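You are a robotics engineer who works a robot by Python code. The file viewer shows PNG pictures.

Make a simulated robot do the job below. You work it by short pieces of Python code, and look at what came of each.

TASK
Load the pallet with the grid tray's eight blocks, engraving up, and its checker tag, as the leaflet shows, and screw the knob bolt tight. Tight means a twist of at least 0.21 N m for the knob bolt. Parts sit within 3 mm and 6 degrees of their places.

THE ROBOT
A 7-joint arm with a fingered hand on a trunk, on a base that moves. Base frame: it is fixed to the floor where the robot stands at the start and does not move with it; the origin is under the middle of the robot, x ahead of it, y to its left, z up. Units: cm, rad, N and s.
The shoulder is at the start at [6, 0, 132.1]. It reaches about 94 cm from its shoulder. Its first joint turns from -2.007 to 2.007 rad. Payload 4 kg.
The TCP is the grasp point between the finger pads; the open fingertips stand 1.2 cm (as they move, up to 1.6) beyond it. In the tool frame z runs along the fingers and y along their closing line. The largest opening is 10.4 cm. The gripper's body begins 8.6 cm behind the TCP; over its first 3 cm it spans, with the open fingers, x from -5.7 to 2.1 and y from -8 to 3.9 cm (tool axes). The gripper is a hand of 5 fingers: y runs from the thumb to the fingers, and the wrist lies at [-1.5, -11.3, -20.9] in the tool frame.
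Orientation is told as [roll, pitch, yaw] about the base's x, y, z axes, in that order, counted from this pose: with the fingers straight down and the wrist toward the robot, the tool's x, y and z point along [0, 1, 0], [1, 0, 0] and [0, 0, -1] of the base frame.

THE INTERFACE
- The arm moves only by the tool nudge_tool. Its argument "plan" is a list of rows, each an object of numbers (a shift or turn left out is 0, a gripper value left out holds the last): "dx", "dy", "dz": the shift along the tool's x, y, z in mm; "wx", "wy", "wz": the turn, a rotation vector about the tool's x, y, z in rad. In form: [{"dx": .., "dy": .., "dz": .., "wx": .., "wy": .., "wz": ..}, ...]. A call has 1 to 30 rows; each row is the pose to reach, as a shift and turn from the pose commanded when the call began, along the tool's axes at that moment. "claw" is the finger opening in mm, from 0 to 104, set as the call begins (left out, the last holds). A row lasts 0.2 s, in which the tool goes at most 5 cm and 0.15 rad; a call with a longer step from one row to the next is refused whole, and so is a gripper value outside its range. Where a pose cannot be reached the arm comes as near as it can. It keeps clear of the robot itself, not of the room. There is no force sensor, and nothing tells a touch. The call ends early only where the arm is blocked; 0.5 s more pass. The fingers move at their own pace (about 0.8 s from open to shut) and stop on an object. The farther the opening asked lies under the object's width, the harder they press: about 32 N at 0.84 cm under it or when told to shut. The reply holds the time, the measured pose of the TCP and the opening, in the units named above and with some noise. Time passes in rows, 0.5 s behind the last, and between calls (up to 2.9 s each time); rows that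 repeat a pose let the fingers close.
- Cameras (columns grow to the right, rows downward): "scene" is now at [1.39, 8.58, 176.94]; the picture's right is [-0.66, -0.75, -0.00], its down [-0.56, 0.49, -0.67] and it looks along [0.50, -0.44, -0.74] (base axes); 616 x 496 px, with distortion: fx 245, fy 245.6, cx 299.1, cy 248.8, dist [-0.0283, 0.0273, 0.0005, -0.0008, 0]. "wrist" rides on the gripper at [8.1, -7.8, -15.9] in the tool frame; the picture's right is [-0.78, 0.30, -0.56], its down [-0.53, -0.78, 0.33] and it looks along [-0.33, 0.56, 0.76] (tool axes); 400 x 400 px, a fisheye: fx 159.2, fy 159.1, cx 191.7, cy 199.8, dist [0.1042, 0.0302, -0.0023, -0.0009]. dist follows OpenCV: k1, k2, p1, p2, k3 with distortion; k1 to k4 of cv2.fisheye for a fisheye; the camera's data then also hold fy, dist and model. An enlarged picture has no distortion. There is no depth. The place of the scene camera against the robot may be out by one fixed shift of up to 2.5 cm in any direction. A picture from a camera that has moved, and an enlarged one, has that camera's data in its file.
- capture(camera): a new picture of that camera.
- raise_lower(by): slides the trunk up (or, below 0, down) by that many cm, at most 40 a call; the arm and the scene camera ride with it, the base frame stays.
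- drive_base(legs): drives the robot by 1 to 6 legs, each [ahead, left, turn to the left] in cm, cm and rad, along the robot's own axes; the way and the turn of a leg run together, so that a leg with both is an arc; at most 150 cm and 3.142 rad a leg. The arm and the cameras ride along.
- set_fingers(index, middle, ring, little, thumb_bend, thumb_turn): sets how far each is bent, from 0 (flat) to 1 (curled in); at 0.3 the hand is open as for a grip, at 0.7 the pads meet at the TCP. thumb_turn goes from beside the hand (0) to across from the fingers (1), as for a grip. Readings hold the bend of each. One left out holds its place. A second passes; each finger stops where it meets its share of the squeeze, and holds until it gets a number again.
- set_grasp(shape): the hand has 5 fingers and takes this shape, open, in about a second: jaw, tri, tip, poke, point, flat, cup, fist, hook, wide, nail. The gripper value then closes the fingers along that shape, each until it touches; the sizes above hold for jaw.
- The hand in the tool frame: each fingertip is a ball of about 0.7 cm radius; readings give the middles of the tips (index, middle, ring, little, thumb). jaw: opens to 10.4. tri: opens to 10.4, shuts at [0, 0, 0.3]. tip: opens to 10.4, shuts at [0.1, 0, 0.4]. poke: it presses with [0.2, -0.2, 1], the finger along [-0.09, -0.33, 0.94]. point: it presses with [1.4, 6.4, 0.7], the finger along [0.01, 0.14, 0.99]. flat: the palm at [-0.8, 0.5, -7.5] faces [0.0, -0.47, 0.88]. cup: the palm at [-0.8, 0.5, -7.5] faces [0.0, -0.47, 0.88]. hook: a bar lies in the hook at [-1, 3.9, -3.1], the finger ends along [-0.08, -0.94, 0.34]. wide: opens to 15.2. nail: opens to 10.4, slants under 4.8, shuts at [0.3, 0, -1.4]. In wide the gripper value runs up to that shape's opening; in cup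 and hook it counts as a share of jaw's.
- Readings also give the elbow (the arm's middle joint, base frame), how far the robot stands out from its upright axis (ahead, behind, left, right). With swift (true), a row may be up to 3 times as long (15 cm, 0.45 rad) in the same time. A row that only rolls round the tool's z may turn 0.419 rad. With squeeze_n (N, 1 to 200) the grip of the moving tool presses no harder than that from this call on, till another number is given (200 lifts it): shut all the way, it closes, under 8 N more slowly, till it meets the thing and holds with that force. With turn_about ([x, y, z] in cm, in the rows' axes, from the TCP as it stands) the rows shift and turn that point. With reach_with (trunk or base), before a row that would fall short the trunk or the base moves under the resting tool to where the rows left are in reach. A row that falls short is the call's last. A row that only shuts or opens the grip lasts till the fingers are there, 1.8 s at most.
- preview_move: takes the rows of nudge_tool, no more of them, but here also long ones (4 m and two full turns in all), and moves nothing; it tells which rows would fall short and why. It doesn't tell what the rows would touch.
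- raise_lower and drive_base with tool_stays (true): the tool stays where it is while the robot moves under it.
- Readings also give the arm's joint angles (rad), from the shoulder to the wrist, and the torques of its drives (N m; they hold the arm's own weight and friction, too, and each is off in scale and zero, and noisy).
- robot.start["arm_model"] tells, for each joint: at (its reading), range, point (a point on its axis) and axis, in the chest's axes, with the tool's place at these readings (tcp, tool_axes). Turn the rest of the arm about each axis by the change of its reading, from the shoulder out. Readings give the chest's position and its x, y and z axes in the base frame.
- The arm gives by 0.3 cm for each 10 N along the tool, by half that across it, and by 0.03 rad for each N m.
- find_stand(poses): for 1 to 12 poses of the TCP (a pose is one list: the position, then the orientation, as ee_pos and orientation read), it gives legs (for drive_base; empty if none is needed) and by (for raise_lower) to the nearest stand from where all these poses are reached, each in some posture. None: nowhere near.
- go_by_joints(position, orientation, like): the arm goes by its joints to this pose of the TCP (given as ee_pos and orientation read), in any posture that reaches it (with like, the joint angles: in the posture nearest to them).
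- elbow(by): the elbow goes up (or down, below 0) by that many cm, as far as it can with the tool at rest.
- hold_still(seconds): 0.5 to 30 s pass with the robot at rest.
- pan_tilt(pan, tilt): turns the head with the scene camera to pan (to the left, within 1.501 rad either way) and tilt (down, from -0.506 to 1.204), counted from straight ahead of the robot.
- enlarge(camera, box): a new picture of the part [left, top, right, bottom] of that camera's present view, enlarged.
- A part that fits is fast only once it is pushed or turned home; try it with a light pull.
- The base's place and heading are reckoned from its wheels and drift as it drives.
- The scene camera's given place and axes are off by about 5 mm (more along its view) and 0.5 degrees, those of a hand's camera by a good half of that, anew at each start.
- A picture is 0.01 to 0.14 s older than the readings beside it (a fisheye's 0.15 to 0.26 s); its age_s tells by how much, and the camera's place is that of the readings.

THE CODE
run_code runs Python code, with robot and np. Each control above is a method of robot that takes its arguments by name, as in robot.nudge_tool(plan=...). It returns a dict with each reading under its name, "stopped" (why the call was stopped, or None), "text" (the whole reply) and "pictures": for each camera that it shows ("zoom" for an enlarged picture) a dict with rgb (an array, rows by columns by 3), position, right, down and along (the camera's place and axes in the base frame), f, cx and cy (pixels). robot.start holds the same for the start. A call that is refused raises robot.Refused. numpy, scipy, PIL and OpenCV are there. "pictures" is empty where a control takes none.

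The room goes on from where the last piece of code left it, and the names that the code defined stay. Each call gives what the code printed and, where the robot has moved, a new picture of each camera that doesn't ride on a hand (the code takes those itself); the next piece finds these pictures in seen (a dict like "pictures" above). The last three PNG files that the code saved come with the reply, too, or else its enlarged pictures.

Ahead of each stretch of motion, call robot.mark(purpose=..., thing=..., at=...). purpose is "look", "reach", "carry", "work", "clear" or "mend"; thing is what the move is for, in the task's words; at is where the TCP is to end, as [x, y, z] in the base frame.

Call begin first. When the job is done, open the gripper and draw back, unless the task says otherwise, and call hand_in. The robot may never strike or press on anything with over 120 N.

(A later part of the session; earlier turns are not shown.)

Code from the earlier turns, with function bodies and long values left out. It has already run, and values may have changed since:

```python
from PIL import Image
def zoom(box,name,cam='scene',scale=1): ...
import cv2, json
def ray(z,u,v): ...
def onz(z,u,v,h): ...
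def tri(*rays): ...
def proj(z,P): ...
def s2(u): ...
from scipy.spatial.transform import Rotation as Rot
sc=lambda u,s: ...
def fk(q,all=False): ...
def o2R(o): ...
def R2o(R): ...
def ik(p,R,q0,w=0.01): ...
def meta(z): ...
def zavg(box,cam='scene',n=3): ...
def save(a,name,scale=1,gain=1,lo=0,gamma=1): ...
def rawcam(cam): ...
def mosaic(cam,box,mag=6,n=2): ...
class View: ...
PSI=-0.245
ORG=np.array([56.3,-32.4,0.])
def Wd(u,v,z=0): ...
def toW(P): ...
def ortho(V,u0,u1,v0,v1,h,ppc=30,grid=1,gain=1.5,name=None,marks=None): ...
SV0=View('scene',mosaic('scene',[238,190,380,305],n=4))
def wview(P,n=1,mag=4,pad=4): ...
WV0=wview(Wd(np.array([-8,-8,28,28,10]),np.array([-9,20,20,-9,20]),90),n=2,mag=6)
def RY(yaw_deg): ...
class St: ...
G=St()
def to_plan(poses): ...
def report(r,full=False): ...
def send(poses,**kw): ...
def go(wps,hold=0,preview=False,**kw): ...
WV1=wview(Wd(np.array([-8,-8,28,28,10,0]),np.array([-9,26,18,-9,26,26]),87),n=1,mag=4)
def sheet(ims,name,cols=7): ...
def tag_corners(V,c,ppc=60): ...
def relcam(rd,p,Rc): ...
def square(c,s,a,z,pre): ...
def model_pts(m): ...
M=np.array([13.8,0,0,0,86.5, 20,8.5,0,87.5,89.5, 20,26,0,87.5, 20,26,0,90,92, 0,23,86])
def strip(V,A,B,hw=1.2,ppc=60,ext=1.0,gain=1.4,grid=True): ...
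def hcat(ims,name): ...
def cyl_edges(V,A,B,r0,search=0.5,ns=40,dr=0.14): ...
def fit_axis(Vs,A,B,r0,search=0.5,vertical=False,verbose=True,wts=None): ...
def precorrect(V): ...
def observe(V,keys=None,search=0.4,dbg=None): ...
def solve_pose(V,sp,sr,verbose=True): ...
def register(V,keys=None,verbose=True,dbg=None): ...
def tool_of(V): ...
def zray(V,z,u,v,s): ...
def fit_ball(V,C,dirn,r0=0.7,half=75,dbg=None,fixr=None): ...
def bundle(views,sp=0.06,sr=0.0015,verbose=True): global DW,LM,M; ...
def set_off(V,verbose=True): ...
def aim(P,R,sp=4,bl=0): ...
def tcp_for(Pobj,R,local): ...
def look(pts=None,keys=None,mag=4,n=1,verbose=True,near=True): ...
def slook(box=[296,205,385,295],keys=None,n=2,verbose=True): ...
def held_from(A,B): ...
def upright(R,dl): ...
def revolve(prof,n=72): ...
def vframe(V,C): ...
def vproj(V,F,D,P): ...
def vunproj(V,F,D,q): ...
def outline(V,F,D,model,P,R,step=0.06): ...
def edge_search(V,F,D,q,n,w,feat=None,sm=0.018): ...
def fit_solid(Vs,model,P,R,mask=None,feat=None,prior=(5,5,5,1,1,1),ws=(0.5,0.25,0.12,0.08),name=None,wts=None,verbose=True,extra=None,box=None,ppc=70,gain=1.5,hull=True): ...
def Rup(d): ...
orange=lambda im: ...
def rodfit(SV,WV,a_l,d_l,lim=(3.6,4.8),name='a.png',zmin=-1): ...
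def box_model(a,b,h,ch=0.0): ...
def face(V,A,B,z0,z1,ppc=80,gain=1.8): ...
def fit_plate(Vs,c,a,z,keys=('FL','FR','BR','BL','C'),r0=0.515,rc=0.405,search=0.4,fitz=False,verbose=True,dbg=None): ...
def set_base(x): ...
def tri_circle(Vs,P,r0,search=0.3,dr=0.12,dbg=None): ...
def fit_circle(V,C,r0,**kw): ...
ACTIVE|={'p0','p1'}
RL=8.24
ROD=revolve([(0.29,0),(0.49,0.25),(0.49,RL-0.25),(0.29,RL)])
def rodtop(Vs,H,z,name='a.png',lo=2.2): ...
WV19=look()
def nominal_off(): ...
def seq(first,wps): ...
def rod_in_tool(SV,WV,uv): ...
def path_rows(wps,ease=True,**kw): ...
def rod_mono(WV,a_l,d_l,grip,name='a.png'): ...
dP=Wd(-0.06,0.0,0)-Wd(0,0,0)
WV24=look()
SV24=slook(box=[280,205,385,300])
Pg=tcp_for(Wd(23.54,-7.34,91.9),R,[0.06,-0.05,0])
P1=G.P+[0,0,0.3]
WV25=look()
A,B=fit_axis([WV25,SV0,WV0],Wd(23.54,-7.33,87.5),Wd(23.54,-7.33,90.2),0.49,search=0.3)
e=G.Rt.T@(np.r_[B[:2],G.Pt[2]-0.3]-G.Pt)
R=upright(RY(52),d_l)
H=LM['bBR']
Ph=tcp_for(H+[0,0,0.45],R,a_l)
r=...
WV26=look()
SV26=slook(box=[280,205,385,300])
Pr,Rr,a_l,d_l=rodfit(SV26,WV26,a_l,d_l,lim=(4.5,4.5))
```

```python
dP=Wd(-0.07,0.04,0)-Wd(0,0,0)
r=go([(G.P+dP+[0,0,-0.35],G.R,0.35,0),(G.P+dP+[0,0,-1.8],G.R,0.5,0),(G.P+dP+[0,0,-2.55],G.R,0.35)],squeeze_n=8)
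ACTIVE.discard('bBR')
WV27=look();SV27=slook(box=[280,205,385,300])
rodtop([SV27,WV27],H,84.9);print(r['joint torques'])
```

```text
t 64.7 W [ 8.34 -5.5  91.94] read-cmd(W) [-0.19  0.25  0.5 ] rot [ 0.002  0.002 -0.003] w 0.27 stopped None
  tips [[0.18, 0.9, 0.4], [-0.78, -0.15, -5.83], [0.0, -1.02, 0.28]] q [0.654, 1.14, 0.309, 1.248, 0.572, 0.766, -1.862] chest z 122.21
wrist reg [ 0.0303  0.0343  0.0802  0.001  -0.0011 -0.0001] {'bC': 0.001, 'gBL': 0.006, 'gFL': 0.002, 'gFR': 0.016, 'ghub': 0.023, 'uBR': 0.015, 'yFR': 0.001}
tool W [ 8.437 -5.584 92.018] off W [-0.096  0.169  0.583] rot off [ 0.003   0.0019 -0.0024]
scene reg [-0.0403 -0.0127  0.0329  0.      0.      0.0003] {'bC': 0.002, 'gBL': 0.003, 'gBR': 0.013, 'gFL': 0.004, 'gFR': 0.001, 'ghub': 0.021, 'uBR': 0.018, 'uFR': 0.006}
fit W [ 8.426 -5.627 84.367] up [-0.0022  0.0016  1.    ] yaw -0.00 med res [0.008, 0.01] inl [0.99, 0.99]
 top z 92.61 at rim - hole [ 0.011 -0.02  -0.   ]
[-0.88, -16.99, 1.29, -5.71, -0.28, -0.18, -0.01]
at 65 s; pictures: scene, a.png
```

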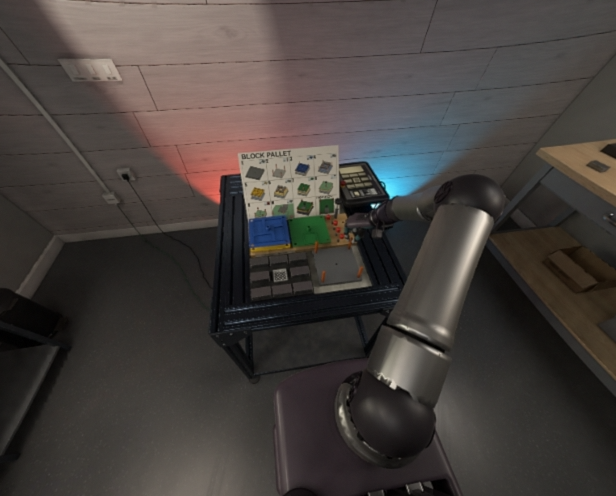

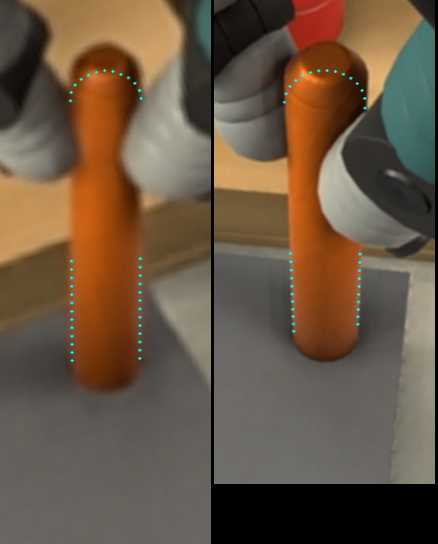

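```python
def top_only(V,H,z=93.1,name=None):
    P,R=fit_solid([V],ROD,np.r_[H[:2],z-RL],Rup([0,0,1]),mask=lambda m,j:(m[:,2]>RL-0.4),feat=None,prior=(0.002,0.002,1,1e-4,1e-4,1e-4),ws=(0.2,0.12,0.08),name=name,verbose=False);return round(P[2]+RL,2)
print([ (k,top_only(SV27,LM[k])) for k in('bFL','bFR','bBL','bBR')],top_only(WV27,H,name='a.png'),top_only(WV24,LM['bBL']),top_only(WV19,LM['bFL']))
hcat([strip(V,np.r_[h[:2],90],np.r_[h[:2],93.5],ppc=100,hw=1.2) for V,h in ((SV27,LM['bBR']),(SV24,LM['bBL']),(WV27,LM['bBR']),(WV24,LM['bBL']))],'b.png')
```

```text
[('bFL', np.float64(93.08)), ('bFR', np.float64(93.12)), ('bBL', np.float64(93.17)), ('bBR', np.float64(93.15))] 93.13 93.15 93.13
at 65 s; pictures: a.png, b.png
```

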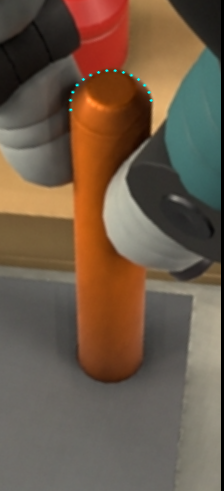

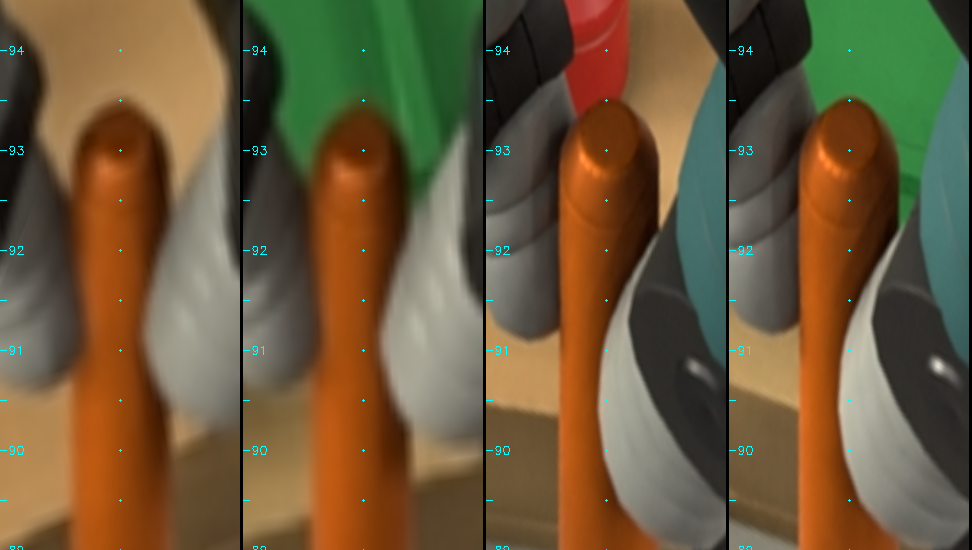

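```python
nominal_off();G.off[2]=0.27
R=RY(50);Pg=tcp_for(np.r_[LM['uhub'][:2],91.85],R,[0.03,0.1,0])
robot.mark(purpose='reach',thing='blue tray',at=Pg.round(1).tolist())
P1=G.P+[0,0,0.3]
r=send(seq([(P1,G.R)]*2,[(P1+[0,0,5.0],G.R,2.5,2.2),aim(Pg+[0,0,5.2],R,4.4)]),claw=24)
r=robot.set_grasp(shape='tri');G.last=r;report(r)
WV28=look(pts=[LM[k] for k in LM if k[0] in 'uygt']);SV28=slook(box=[240,195,385,300])
ims=[ortho(V,11,29.5,17,35,90.5,ppc=36,grid=1) for V in (SV0,WV28)];hcat(ims,'a.png')
```

```text
t 68.7 W [20.04 25.68 96.98] read-cmd(W) [-0.15 -0.03  0.2 ] rot [0.004 0.001 0.002] w 2.44 stopped None
  tips [[0.06, 2.02, 0.39], [-0.89, -0.49, -4.68], [0.07, -2.01, 0.31]] q [-0.028, 1.152, 0.161, 0.979, 0.552, 0.625, -1.208] chest z 122.12
t 69.6 W [20.04 25.67 96.99] read-cmd(W) [-0.15 -0.04  0.21] rot [0.004 0.001 0.002] w 9.31 stopped None
  tips [[0.87, 5.76, 0.29], [-0.89, 5.41, 0.42], [0.03, -5.92, 0.22]] q [-0.028, 1.152, 0.161, 0.979, 0.552, 0.625, -1.208] chest z 122.12
wrist reg [ 0.149   0.2144 -0.0134  0.0008 -0.0013  0.0001] {'gBL': 0.009, 'gBR': 0.007, 'ghub': 0.009, 'tag': 0.005, 'uBL': 0.051, 'uFR': 0.054, 'uhub': 0.027}
tool W [20.117 25.94  96.956] off W [-0.078  0.233  0.176] rot off [0.0037 0.0016 0.002 ]
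scene reg [ 0.0167 -0.0158 -0.0074  0.0002  0.0002  0.0001] {'gBL': 0.008, 'gBR': 0.003, 'gFL': 0.006, 'ghub': 0.01, 'tag': 0.002, 'uBR': 0.019, 'uFR': 0.005, 'uhub': 0.013, 'yFL': 0.013, 'yFR': 0.012}
at 72 s; pictures: scene, a.png
```

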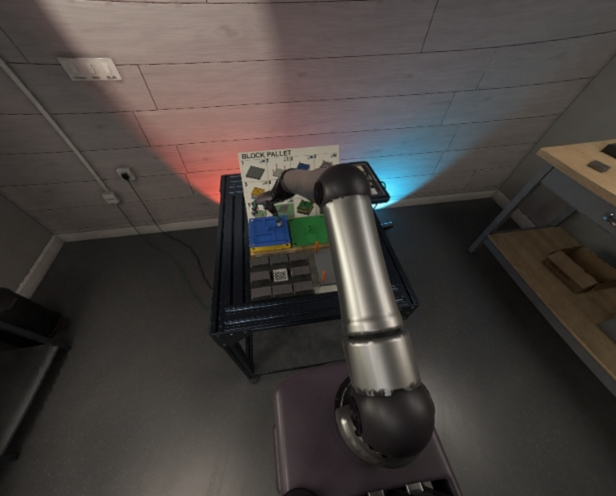

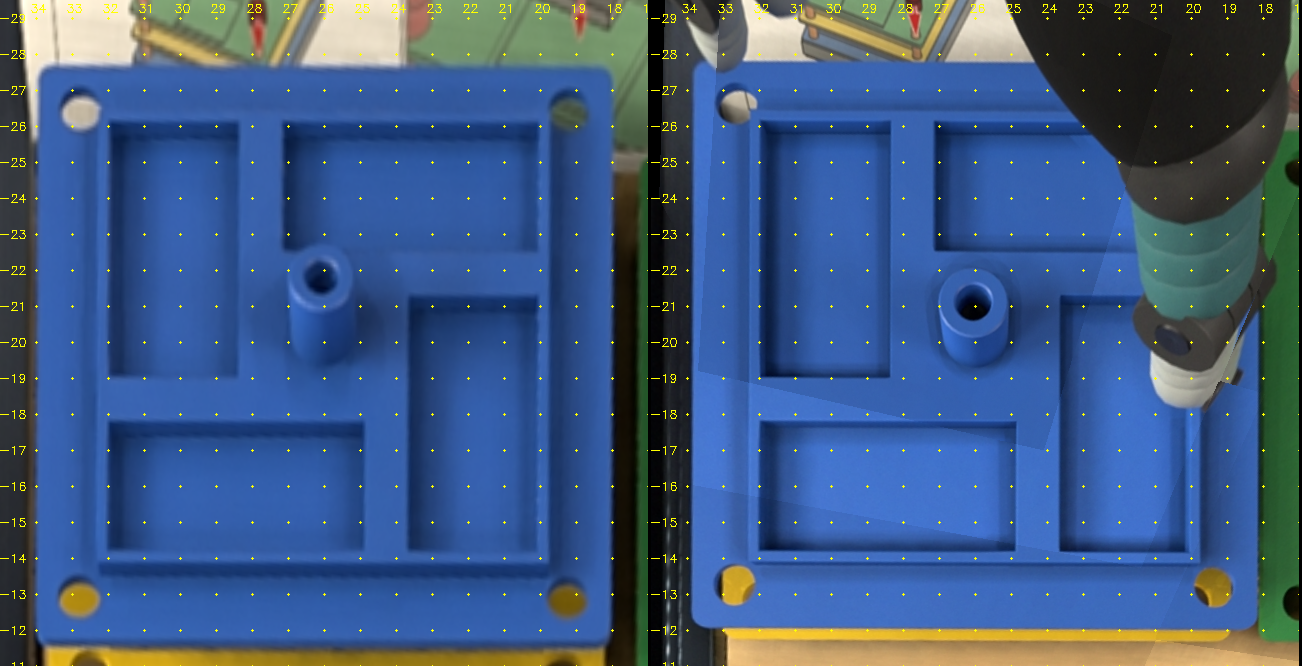

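```python
VB=wview(Wd(np.array([-8.5,-8.5,9,9,0,0]),np.array([12,34.5,34.5,12,12,34.5]),87.8),n=3,mag=6)
VB.p,VB.R=WV28.p.copy(),WV28.R.copy();print(len(VB.T),toW(VB.p))
ortho(VB,-10,10,11,36,87.7,ppc=48,grid=2,name='a.png',gain=1.6);
ortho(SV0,-10,10,11,36,87.7,ppc=48,grid=2,name='b.png',gain=2);
```

```text
12 [  8.97454726  25.35237426 112.58548828]
at 75 s; pictures: a.png, b.png
```

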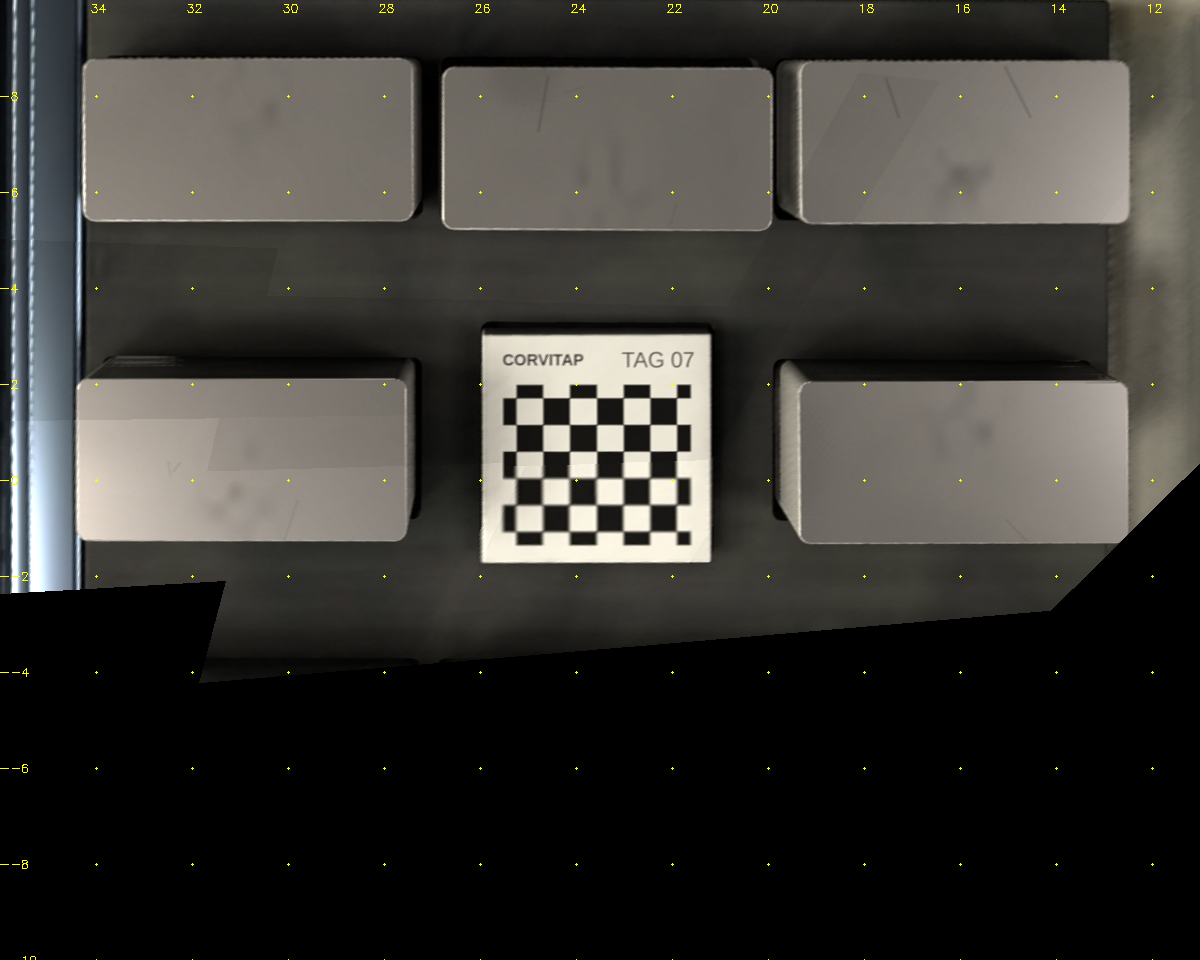

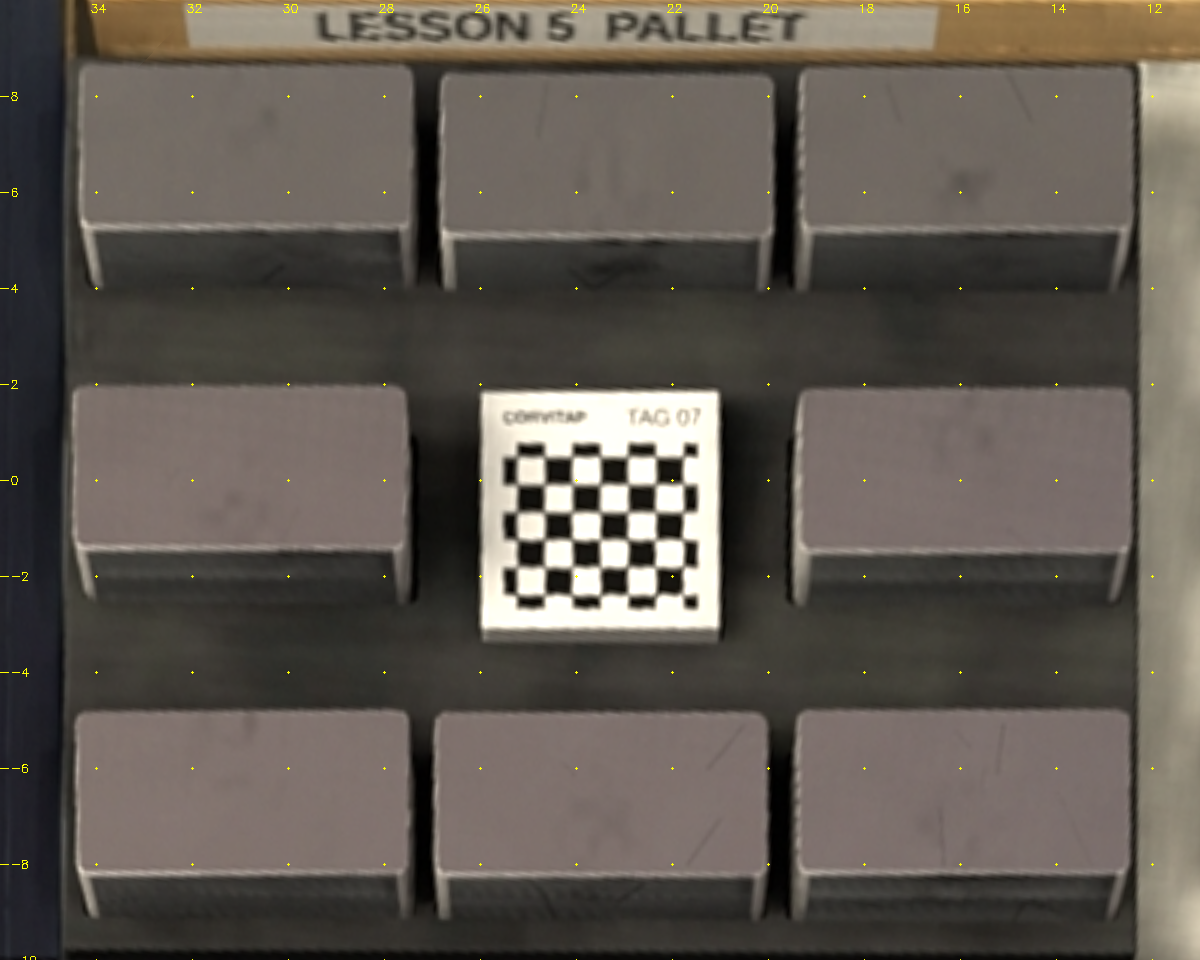

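```python
def hp(im,k=31,g=20):
    a=im.astype(np.float32).mean(2);return np.clip((a-cv2.GaussianBlur(a,(0,0),k/4))*g+128,0,255).astype(np.uint8)
tiles=[]
for (u,v) in ((7.0,23.4),(7.1,30.8),(7.1,15.9),(0.4,30.9)):
    z=None
    q=proj(WV28.raw,Wd(np.array([u-2,u-2,u+2,u+2]),np.array([v-3.7,v+3.7,v+3.7,v-3.7]),87.7))
    z=zavg([max(q[:,0].min(),0),max(q[:,1].min(),0),q[:,0].max(),q[:,1].max()],'wrist',8);V=View('wrist',[z]);V.p,V.R=WV28.p,WV28.R
    U,Vv=np.meshgrid(np.arange(u+2,u-2,-1/70),np.arange(v+3.7,v-3.7,-1/70),indexing='ij');im,_=V.sample(Wd(U,Vv,87.7));tiles.append(hp(im)[:280,:518])
Image.fromarray(np.vstack([np.hstack(tiles[:2]),np.hstack(tiles[2:])])).save('a.png')
ims=[face(VB,Wd(2.05,34.4,0),Wd(2.05,27.4,0),85.5,88,ppc=80,gain=3.5),face(VB,Wd(2.0,19.4,0),Wd(2.0,12.4,0),85.5,88,ppc=80,gain=3.5)]
ims2=[face(WV1,Wd(u+2,12.5,0),Wd(u-2,12.5,0),85.3,88,ppc=80,gain=2.5) for u in (7.0,0.3,-6.5)]
hcat(ims,'b.png');hcat(ims2,'c.png')
```

```text
edges z [87.46]
edges z [87.47]
edges z [87.3  85.72]
edges z [87.35 85.77]
edges z [87.42 85.82]
at 78 s; pictures: a.png, b.png, c.png
```

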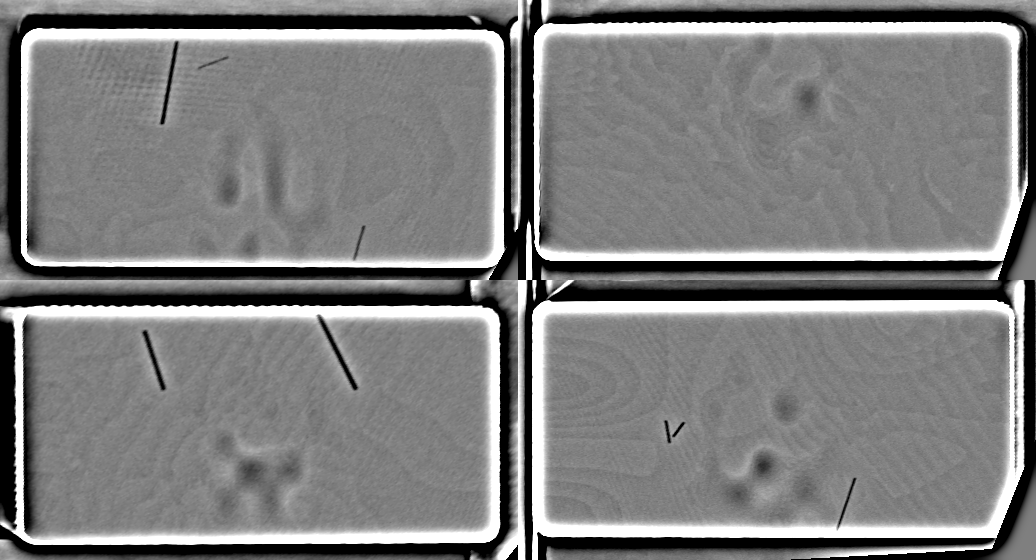

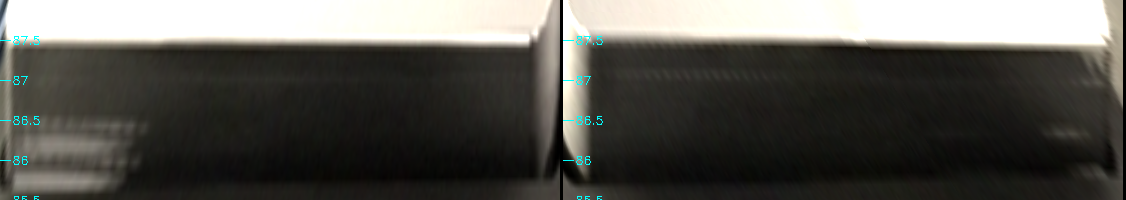

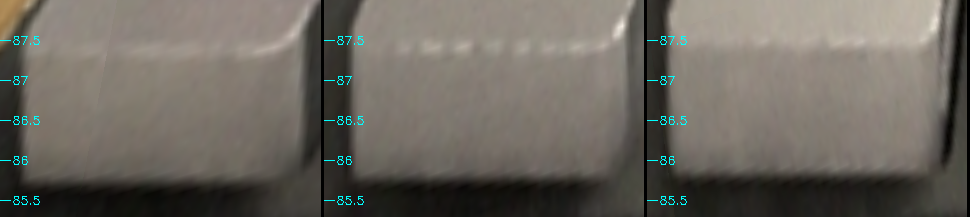

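```python
R=RY(50);Pg=tcp_for(np.r_[LM['uhub'][:2],91.8],R,[0.03,0.1,0])
r=go([aim(Pg,R,1.6)],claw=32)
WV29=look(keys=['gBL','gBR','gFL','ghub','tag','uBL','uFL','uFR','uhub','yFL','yFR'],pts=[LM[k] for k in LM if k[0] in 'uygt'])
print('hub in tool',(G.Rt.T@(LM['uhub']-G.Pt)).round(3))
save(WV29.T[-1]['rgb'],'a.png',1.5,gain=1.4)
```

```text
t 82.2 W [20.17 25.67 91.84] read-cmd(W) [-0.03 -0.03  0.22] rot [-0.     0.    -0.001] w 3.31 stopped None
  tips [[0.88, 2.28, 0.47], [-0.85, 2.33, 0.39], [-0.04, -2.39, 0.32]] q [-0.017, 1.25, 0.19, 0.949, 0.555, 0.559, -1.253] chest z 122.12
wrist reg [ 0.091   0.1315 -0.0091  0.0004 -0.001   0.0002] {'gBL': 0.005, 'gBR': 0.01, 'gFL': 0.014, 'ghub': 0.006, 'uhub': 0.021}
tool W [20.148 25.935 91.9  ] off W [-0.044  0.24   0.276] rot off [ 0.0029  0.0009 -0.0006]
hub in tool [ 0.05   0.072 -0.308]
at 82 s; pictures: scene, a.png
```

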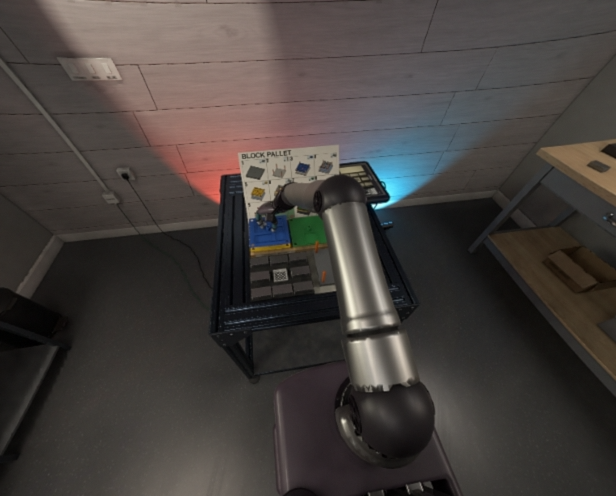

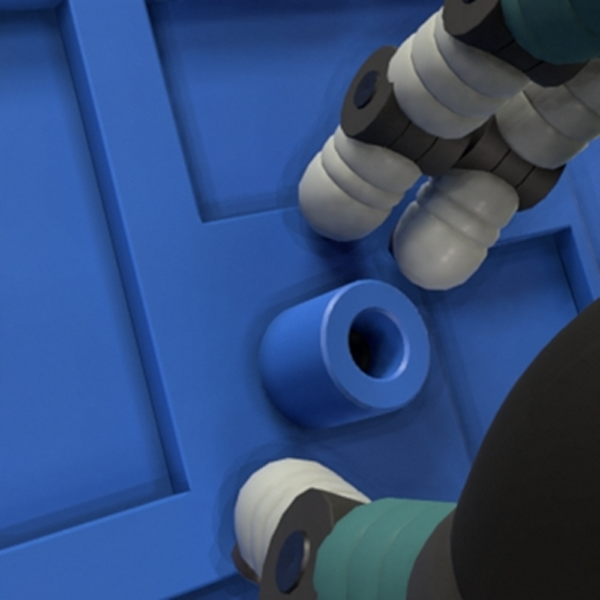

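```python
r=send([(G.P,G.R)],claw=0,squeeze_n=12)
for k in list(ACTIVE):
    if k[0]=='u': ACTIVE.discard(k)
def seg_pts(segs,step=0.25,trim=0.35):
    P=[];T=[]
    for a,b in segs:
        a=np.array(a,float);b=np.array(b,float);L=np.linalg.norm(b-a);t=(b-a)/L
        for s in np.arange(trim,L-trim+1e-6,step): P.append(a+t*s);T.append(t)
    return np.array(P),np.array(T)
def circ_pts(c,r,n=24):
    a=np.linspace(0,2*np.pi,n,endpoint=False);return np.array(c,float)+np.c_[r*np.cos(a),r*np.sin(a),0*a],np.c_[-np.sin(a),np.cos(a),0*a]
def rect_segs(u0,u1,v0,v1,z): return [((u0,v0,z),(u1,v0,z)),((u1,v0,z),(u1,v1,z)),((u1,v1,z),(u0,v1,z)),((u0,v1,z),(u0,v0,z))]
def pockets(hand):
    base=np.array([[-5.96,-1.15],[-2.37,5.96]])*[1,hand];out=[]
    for k in range(4):
        c,s=np.cos(k*np.pi/2),np.sin(k*np.pi/2);q=base@np.array([[c,s],[-s,c]]);out.append((q[:,0].min(),q[:,0].max(),q[:,1].min(),q[:,1].max()))
    return out
HS=M[0]/2
def tray_edges(hand,outer=True):
    segs=[]
    if hand:
        for p in pockets(hand): segs+=rect_segs(*p,0.5)
    else: segs+=rect_segs(-7.05,-1.85,-2.6,2.6,0.35)
    if outer: segs+=rect_segs(-8,8,-8,8,0)
    P,T=seg_pts(segs,trim=0.4)
    for i in(-1,1):
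        for j in(-1,1):
            p,t=circ_pts((i*HS,j*HS,0),0.575);P=np.vstack([P,p]);T=np.vstack([T,t])
    return P,T
def Rz(a): return Rot.from_euler('z',PSI+a).as_matrix()
TRAYBOX=box_model(16,16,0.35)
def tray_fit(Vs,P,R,hand,name='a.png',ws=(0.3,0.15,0.1,0.08),prior=(5,5,5,1,1,1),mask=None):
    return fit_solid(Vs,TRAYBOX,P,R,extra=tray_edges(hand,False),ws=ws,name=name,ppc=36,box=0.5,prior=prior,mask=mask)
Pb0,Rb0=tray_fit([SV28,WV28],Wd(M[14],M[15],M[17]),Rz(M[16]),1,name='b.png')
def wtray(P,keys=None):
    return look(keys=keys,pts=[LM[k] for k in ACTIVE]+[P+Wd(i*8,j*8,0)-ORG for i in(-1,1) for j in(-1,1)])
WV30=wtray(Pb0);SV30=slook(box=[240,195,385,300])
Pb,Rb=tray_fit([SV30,WV30],Pb0,Rb0,1)
```

```text
t 84.1 W [20.17 25.67 91.82] read-cmd(W) [-0.03 -0.03  0.2 ] rot [-0.     0.    -0.003] w 1.12 stopped None
  tips [[0.87, 1.08, 0.41], [-0.89, 1.12, 0.35], [0.05, -1.32, 0.28]] q [-0.017, 1.25, 0.19, 0.951, 0.555, 0.557, -1.255] chest z 122.12
fit W [20.132 26.01  90.048] up [-0.0009 -0.0008  1.    ] yaw -0.20 med res [0.017, 0.007] inl [0.79, 0.9]
wrist reg [ 0.0826  0.1132 -0.0242  0.0004 -0.0009  0.0003] {'gBL': 0.007, 'gBR': 0.011, 'gFL': 0.015, 'ghub': 0.008}
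tool W [20.145 25.916 91.866] off W [-0.047  0.221  0.242] rot off [ 0.0029  0.0008 -0.0006]
scene reg [ 0.0301 -0.0149 -0.0281  0.      0.0002  0.0002] {'gBL': 0.003, 'gFL': 0.008, 'ghub': 0.005, 'tag': 0.003, 'yFL': 0.013}
fit W [20.117 25.98  90.097] up [0.0031 0.0035 1.    ] yaw -0.94 med res [0.016, 0.008] inl [0.77, 0.98]
at 84 s; pictures: scene, b.png, a.png
```

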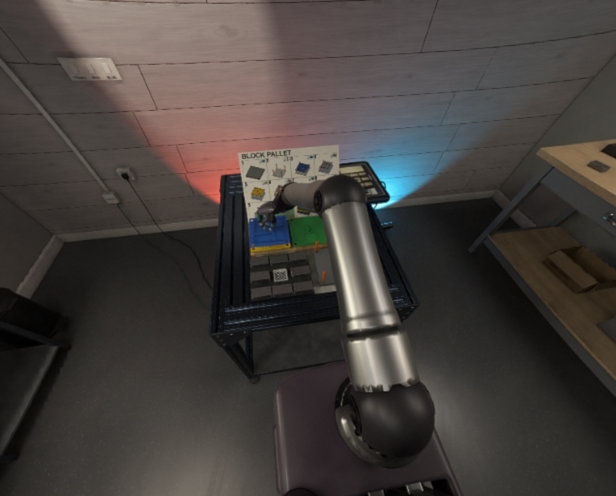

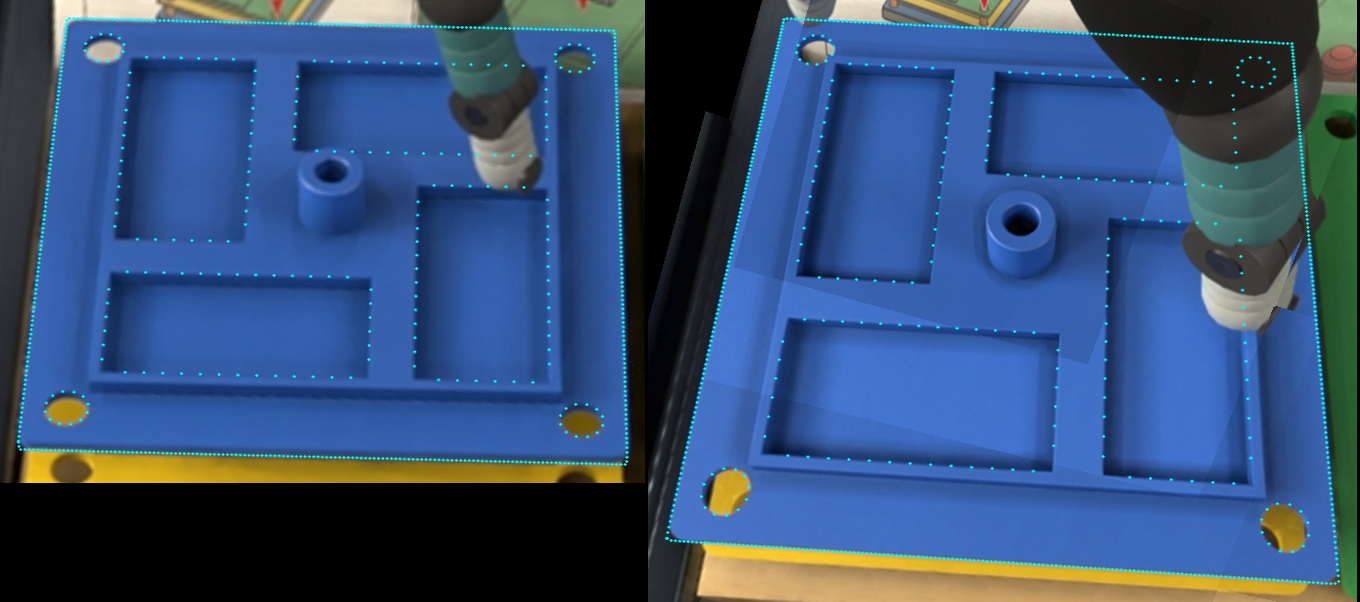

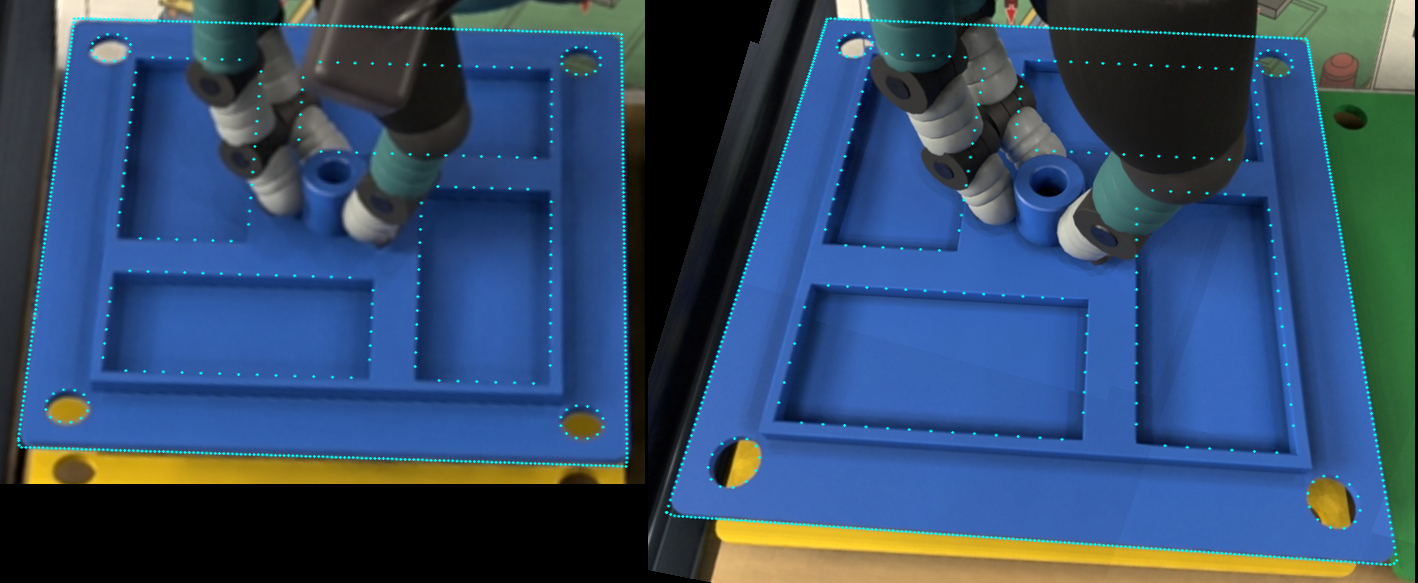

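```python
def in_hand(P,R): return G.Rt.T@(P-G.Pt),G.Rt.T@R
def tool_for(P,R,held):
    Rt=R@held[1].T;return P-Rt@held[0],Rt
held=in_hand(Pb,Rb);print(held[0])
nominal_off();G.off[2]=0.22
Ph,R=tool_for(Wd(M[1],M[2],94.15),Rz(M[3]),held)
robot.mark(purpose='carry',thing='blue tray',at=(Ph-[0,0,7.2]).round(1).tolist())
r=go([(G.P+[0,0,1.0],G.R,0.8,0),(G.P+[0,0,5.8],G.R,2.2,2.0),aim(Ph+[0,0,1.7],R,3.5,1.2),aim(Ph,R,1.0)])
WV31=wtray(Wd(M[1],M[2],94.15));SV31=slook(box=[240,195,385,300])
Pb,Rb=G.Pt+G.Rt@held[0],G.Rt@held[1]
Pw,Rw=tray_fit([WV31],Pb,Rb,1,name=None,ws=(0.6,0.4,0.25,0.15,0.1,0.08))
Pb,Rb=tray_fit([SV31,WV31],Pw,Rw,1);print(M[1:4],np.degrees(M[3]))
```

```text
[0.0649141  0.03003951 1.76883504]
t 88.2 W [ 1.68  1.13 95.86] read-cmd(W) [-0.1   0.12  0.16] rot [-0.002  0.    -0.001] w 1.19 stopped None
  tips [[0.92, 1.0, 0.46], [-0.89, 1.12, 0.35], [-0.06, -1.29, 0.16]] q [0.703, 0.897, 0.41, 1.672, 0.635, 0.543, -1.883] chest z 122.16
wrist reg [-0.003  -0.0011  0.009  -0.0002 -0.0004  0.0001] {'gBL': 0.003, 'gFL': 0.002, 'tag': 0.0, 'yBR': 0.009, 'yFL': 0.006, 'yFR': 0.005}
tool W [ 1.667  1.085 95.849] off W [-0.108  0.073  0.15 ] rot off [-0.0017  0.0024  0.0015]
scene reg [ 0.0192 -0.0113 -0.0105  0.0001  0.0001 -0.    ] {'gBL': 0.005, 'gBR': 0.012, 'gFL': 0.01, 'ghub': 0.016, 'tag': 0.003, 'yBL': 0.013, 'yBR': 0.017, 'yFL': 0.015, 'yFR': 0.007}
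fit W [ 1.635  1.073 94.094] up [0.0522 0.0329 0.9981] yaw -0.29 med res [0.004] inl [0.96]
fit W [ 1.655  1.14  94.04 ] up [0.0471 0.0418 0.998 ] yaw -0.44 med res [0.012, 0.007] inl [0.85, 0.79]
[ 1.67115323  1.30165693 -0.01208873] -0.6926329845947358
at 88 s; pictures: scene, a.png
```

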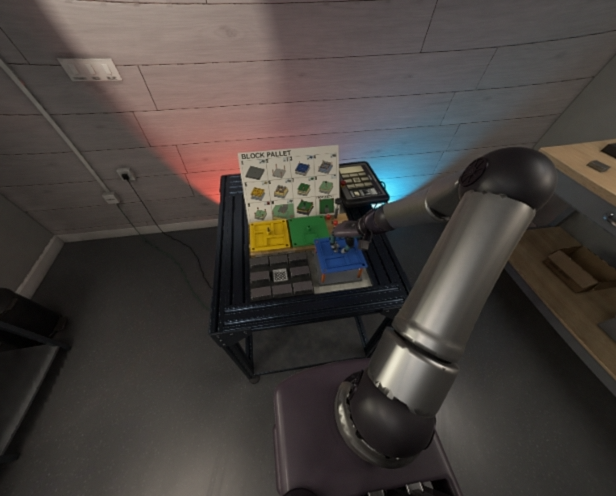

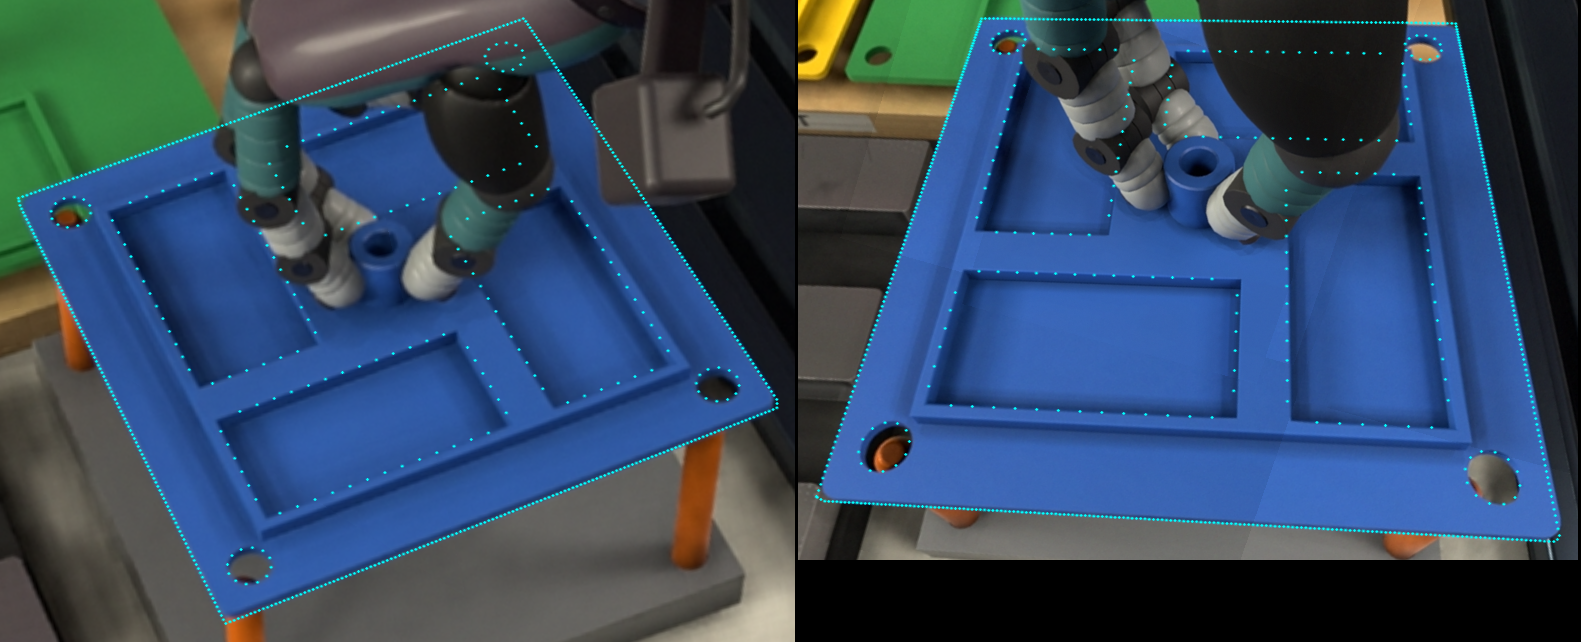

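```python
WV31b=wtray(Wd(M[1],M[2],94.15));SV31b=slook(box=[240,195,385,300])
Pw,Rw=tray_fit([WV31b],Pw,Rw,1,name=None)
Ps,Rs=tray_fit([SV31b],Pb,Rb,1,name=None,prior=(5,5,0.05,1,1,1))
for k in('bFL','bFR','bBL'):
    H=LM[k];e=cyl_edges(SV31b,H+[0,0,0.7],H+[0,0,(1.6 if k=='bBL' else 4)],0.49,0.3);print(k,round(float((e[0]-H)@e[4]),3),round(float((e[1]-H)@e[4]),3),e[2:4])
ortho(SV31b,-10,14,-12,14,M[4],ppc=30,grid=2,name='a.png',marks=[toW(np.array([Wd(M[1]+i*8*np.cos(M[3])-j*8*np.sin(M[3]),M[2]+j*8*np.cos(M[3])+i*8*np.sin(M[3]),0) for i in np.linspace(-1,1,9) for j in np.linspace(-1,1,9) if abs(i)==1 or abs(j)==1]))[:,:2]]);
```

```text
wrist reg [-0.0041 -0.0012  0.0094 -0.0002 -0.0005  0.0001] {'gBL': 0.004, 'gFL': 0.003, 'tag': 0.0, 'yBR': 0.009, 'yFL': 0.008, 'yFR': 0.005}
tool W [ 1.666  1.084 95.849] off W [-0.109  0.072  0.151] rot off [-0.0017  0.0024  0.0015]
scene reg [ 0.021  -0.0128 -0.0153  0.      0.0001  0.    ] {'gBL': 0.006, 'gBR': 0.012, 'gFL': 0.011, 'ghub': 0.013, 'tag': 0.003, 'yBL': 0.018, 'yBR': 0.016, 'yFL': 0.014, 'yFR': 0.006}
fit W [ 1.634  1.072 94.095] up [0.0521 0.0329 0.9981] yaw -0.29 med res [0.004] inl [0.97]
fit W [ 1.51   1.216 94.228] up [0.0534 0.0345 0.998 ] yaw -0.37 med res [0.009] inl [0.92]
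bFL -0.001 -0.018 (np.float64(0.4997413029722661), 0.00839183622345635)
bFR -0.005 -0.027 (np.float64(0.48811534523708083), 0.010377257442126626)
bBL -0.074 -0.106 (np.float64(0.4305329555940105), 0.004766814347984035)
at 88 s; pictures: a.png
```

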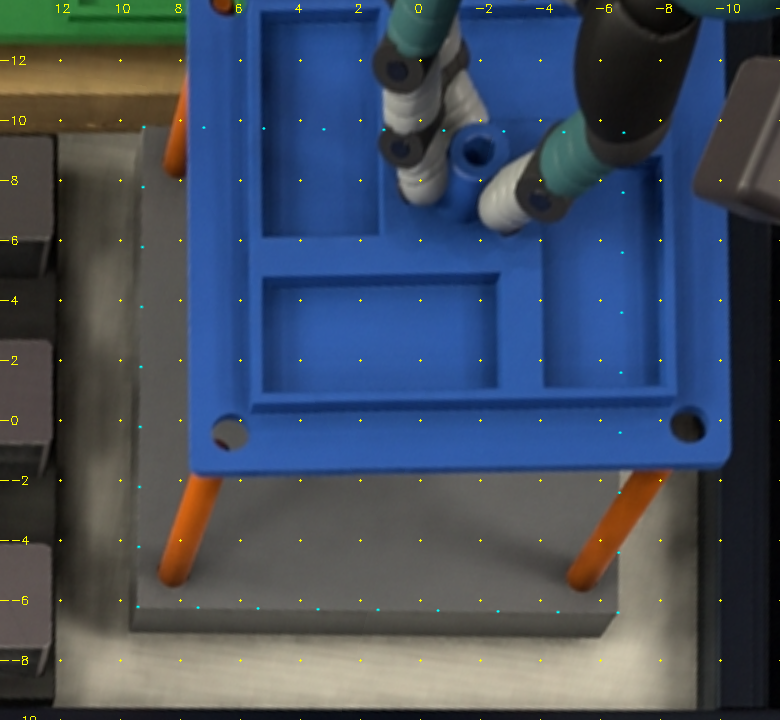

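```python
held=in_hand(Pw,Rw);G.off=G.off+Wd(-0.01,0.07,0)-ORG
Ph,R=tool_for(Wd(M[1],M[2],93.75),Rz(M[3]),held)
r=go([aim(Ph,R,0.8)])
def tray_state(hand,held,name='a.png',zlev=None):
    P=G.P+G.off+G.roff@G.R@held[0]
    WV=wtray(P);SV=slook(box=[240,195,385,300])
    Pw,Rw=tray_fit([WV],G.Pt+G.Rt@held[0],G.Rt@held[1],hand,name=name,ws=(0.5,0.3,0.15,0.1,0.08))
    Ps,Rs=tray_fit([SV],Pw,Rw,hand,name=None)
    d=Ps-SV.p;Ps=SV.p+d*(Pw[2]-SV.p[2])/d[2]
    print(' wrist - base',(toW(Pw)[:2]-M[1:3]).round(3),'scene - base',(toW(Ps)[:2]-M[1:3]).round(3),'base yaw %.2f'%np.degrees(M[3]))
    return WV,SV,Pw,Rw,Ps,Rs,in_hand(Pw,Rw)
WV32,SV32,Pw,Rw,Ps,Rs,held=tray_state(1,held)
```

```text
t 89.7 W [ 1.65  1.31 95.36] read-cmd(W) [-0.08  0.2   0.01] rot [ 0.003  0.001 -0.   ] w 1.19 stopped None
  tips [[0.92, 1.0, 0.46], [-0.89, 1.12, 0.35], [-0.06, -1.29, 0.16]] q [0.785, 0.93, 0.487, 1.7, 0.677, 0.503, -1.977] chest z 122.16
wrist reg [ 0.0255  0.0369  0.042   0.0011 -0.0007  0.0002] {'gFL': 0.002, 'tag': 0.002, 'yBR': 0.009, 'yFL': 0.003, 'yFR': 0.003}
tool W [ 1.651  1.327 95.493] off W [-0.078  0.213  0.14 ] rot off [0.0029 0.0012 0.0012]
scene reg [ 0.0201 -0.0117 -0.0132  0.0001  0.0001  0.    ] {'gBL': 0.006, 'gBR': 0.011, 'gFL': 0.008, 'ghub': 0.015, 'tag': 0.002, 'yBL': 0.014, 'yBR': 0.015, 'yFL': 0.013, 'yFR': 0.008}
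fit W [ 1.706  1.385 93.736] up [ 0.0037 -0.003   1.    ] yaw -0.65 med res [0.005] inl [0.95]
fit W [ 1.585  1.484 93.853] up [ 0.0031 -0.0011  1.    ] yaw -0.71 med res [0.009] inl [0.93]
 wrist - base [0.035 0.083] scene - base [-0.002  0.146] base yaw -0.69
at 90 s; pictures: scene, a.png
```

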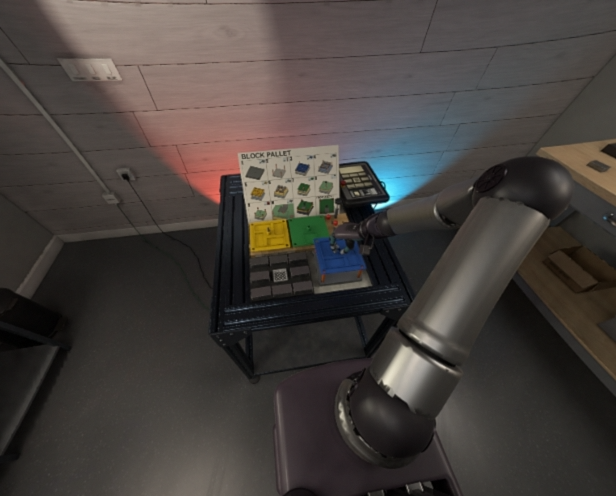

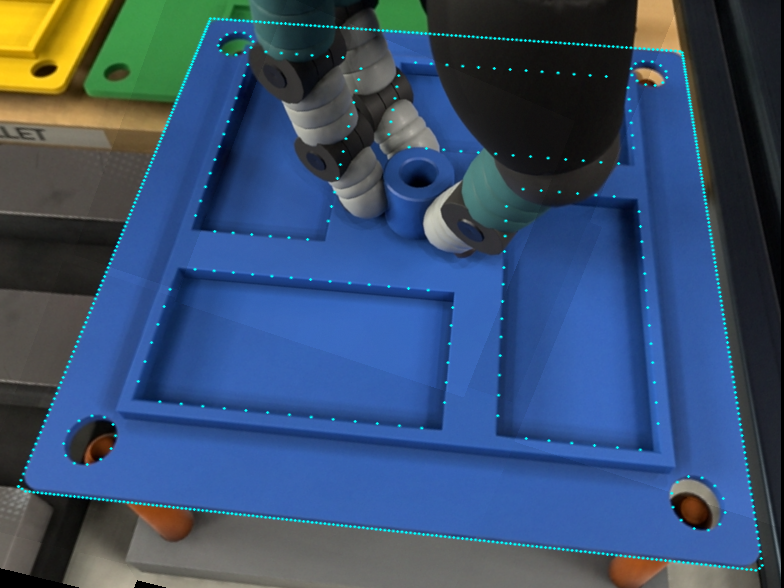

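```python
dP=Wd(-0.015,-0.08,0)-ORG
r=go([(G.P+dP+[0,0,-0.2],G.R,0.3,0),(G.P+dP+[0,0,-1.6],G.R,0.5)])
WV33,SV33,Pw,Rw,Ps,Rs,held=tray_state(1,held,name='b.png')
if np.hypot(*Rw[:2,2])<0.02 and Pw[2]<92.5:
    dz=Pw[2]-86.92
    r=go([(G.P+[0,0,-dz+0.6],G.R,1.2,0),(G.P+[0,0,-dz-0.05],G.R,0.4)])
    WV34,SV34,Pw,Rw,Ps,Rs,held=tray_state(1,held);print(r['joint torques'])
```

```text
t 91.4 W [ 1.59  1.18 93.85] read-cmd(W) [-0.12  0.15  0.1 ] rot [ 0.005 -0.     0.001] w 1.07 stopped None
  tips [[0.92, 1.0, 0.46], [-0.9, 1.19, 0.3], [0.04, -1.37, 0.24]] q [0.794, 0.974, 0.494, 1.689, 0.674, 0.48, -2.004] chest z 122.16
wrist reg [ 0.0533 -0.0452  0.0386 -0.0002 -0.0011 -0.0012] {'gFL': 0.008, 'tag': 0.002, 'yBR': 0.011, 'yFL': 0.009, 'yFR': 0.005}
tool W [ 1.513  1.232 93.937] off W [-0.202  0.198  0.184] rot off [0.0032 0.0014 0.0003]
scene reg [ 0.0178 -0.0084 -0.0101  0.0001  0.0001  0.    ] {'gBL': 0.005, 'gBR': 0.012, 'gFL': 0.008, 'ghub': 0.018, 'tag': 0.002, 'yBL': 0.012, 'yBR': 0.015, 'yFL': 0.011, 'yFR': 0.009}
fit W [ 1.648  1.287 92.157] up [-0.0224 -0.0326  0.9992] yaw -0.51 med res [0.007] inl [0.89]
fit W [ 1.688  1.322 92.107] up [-0.0094 -0.0323  0.9994] yaw -0.67 med res [0.009] inl [0.91]
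 wrist - base [-0.023 -0.014] scene - base [-0.018  0.036] base yaw -0.69
at 91 s; pictures: scene, b.png
```

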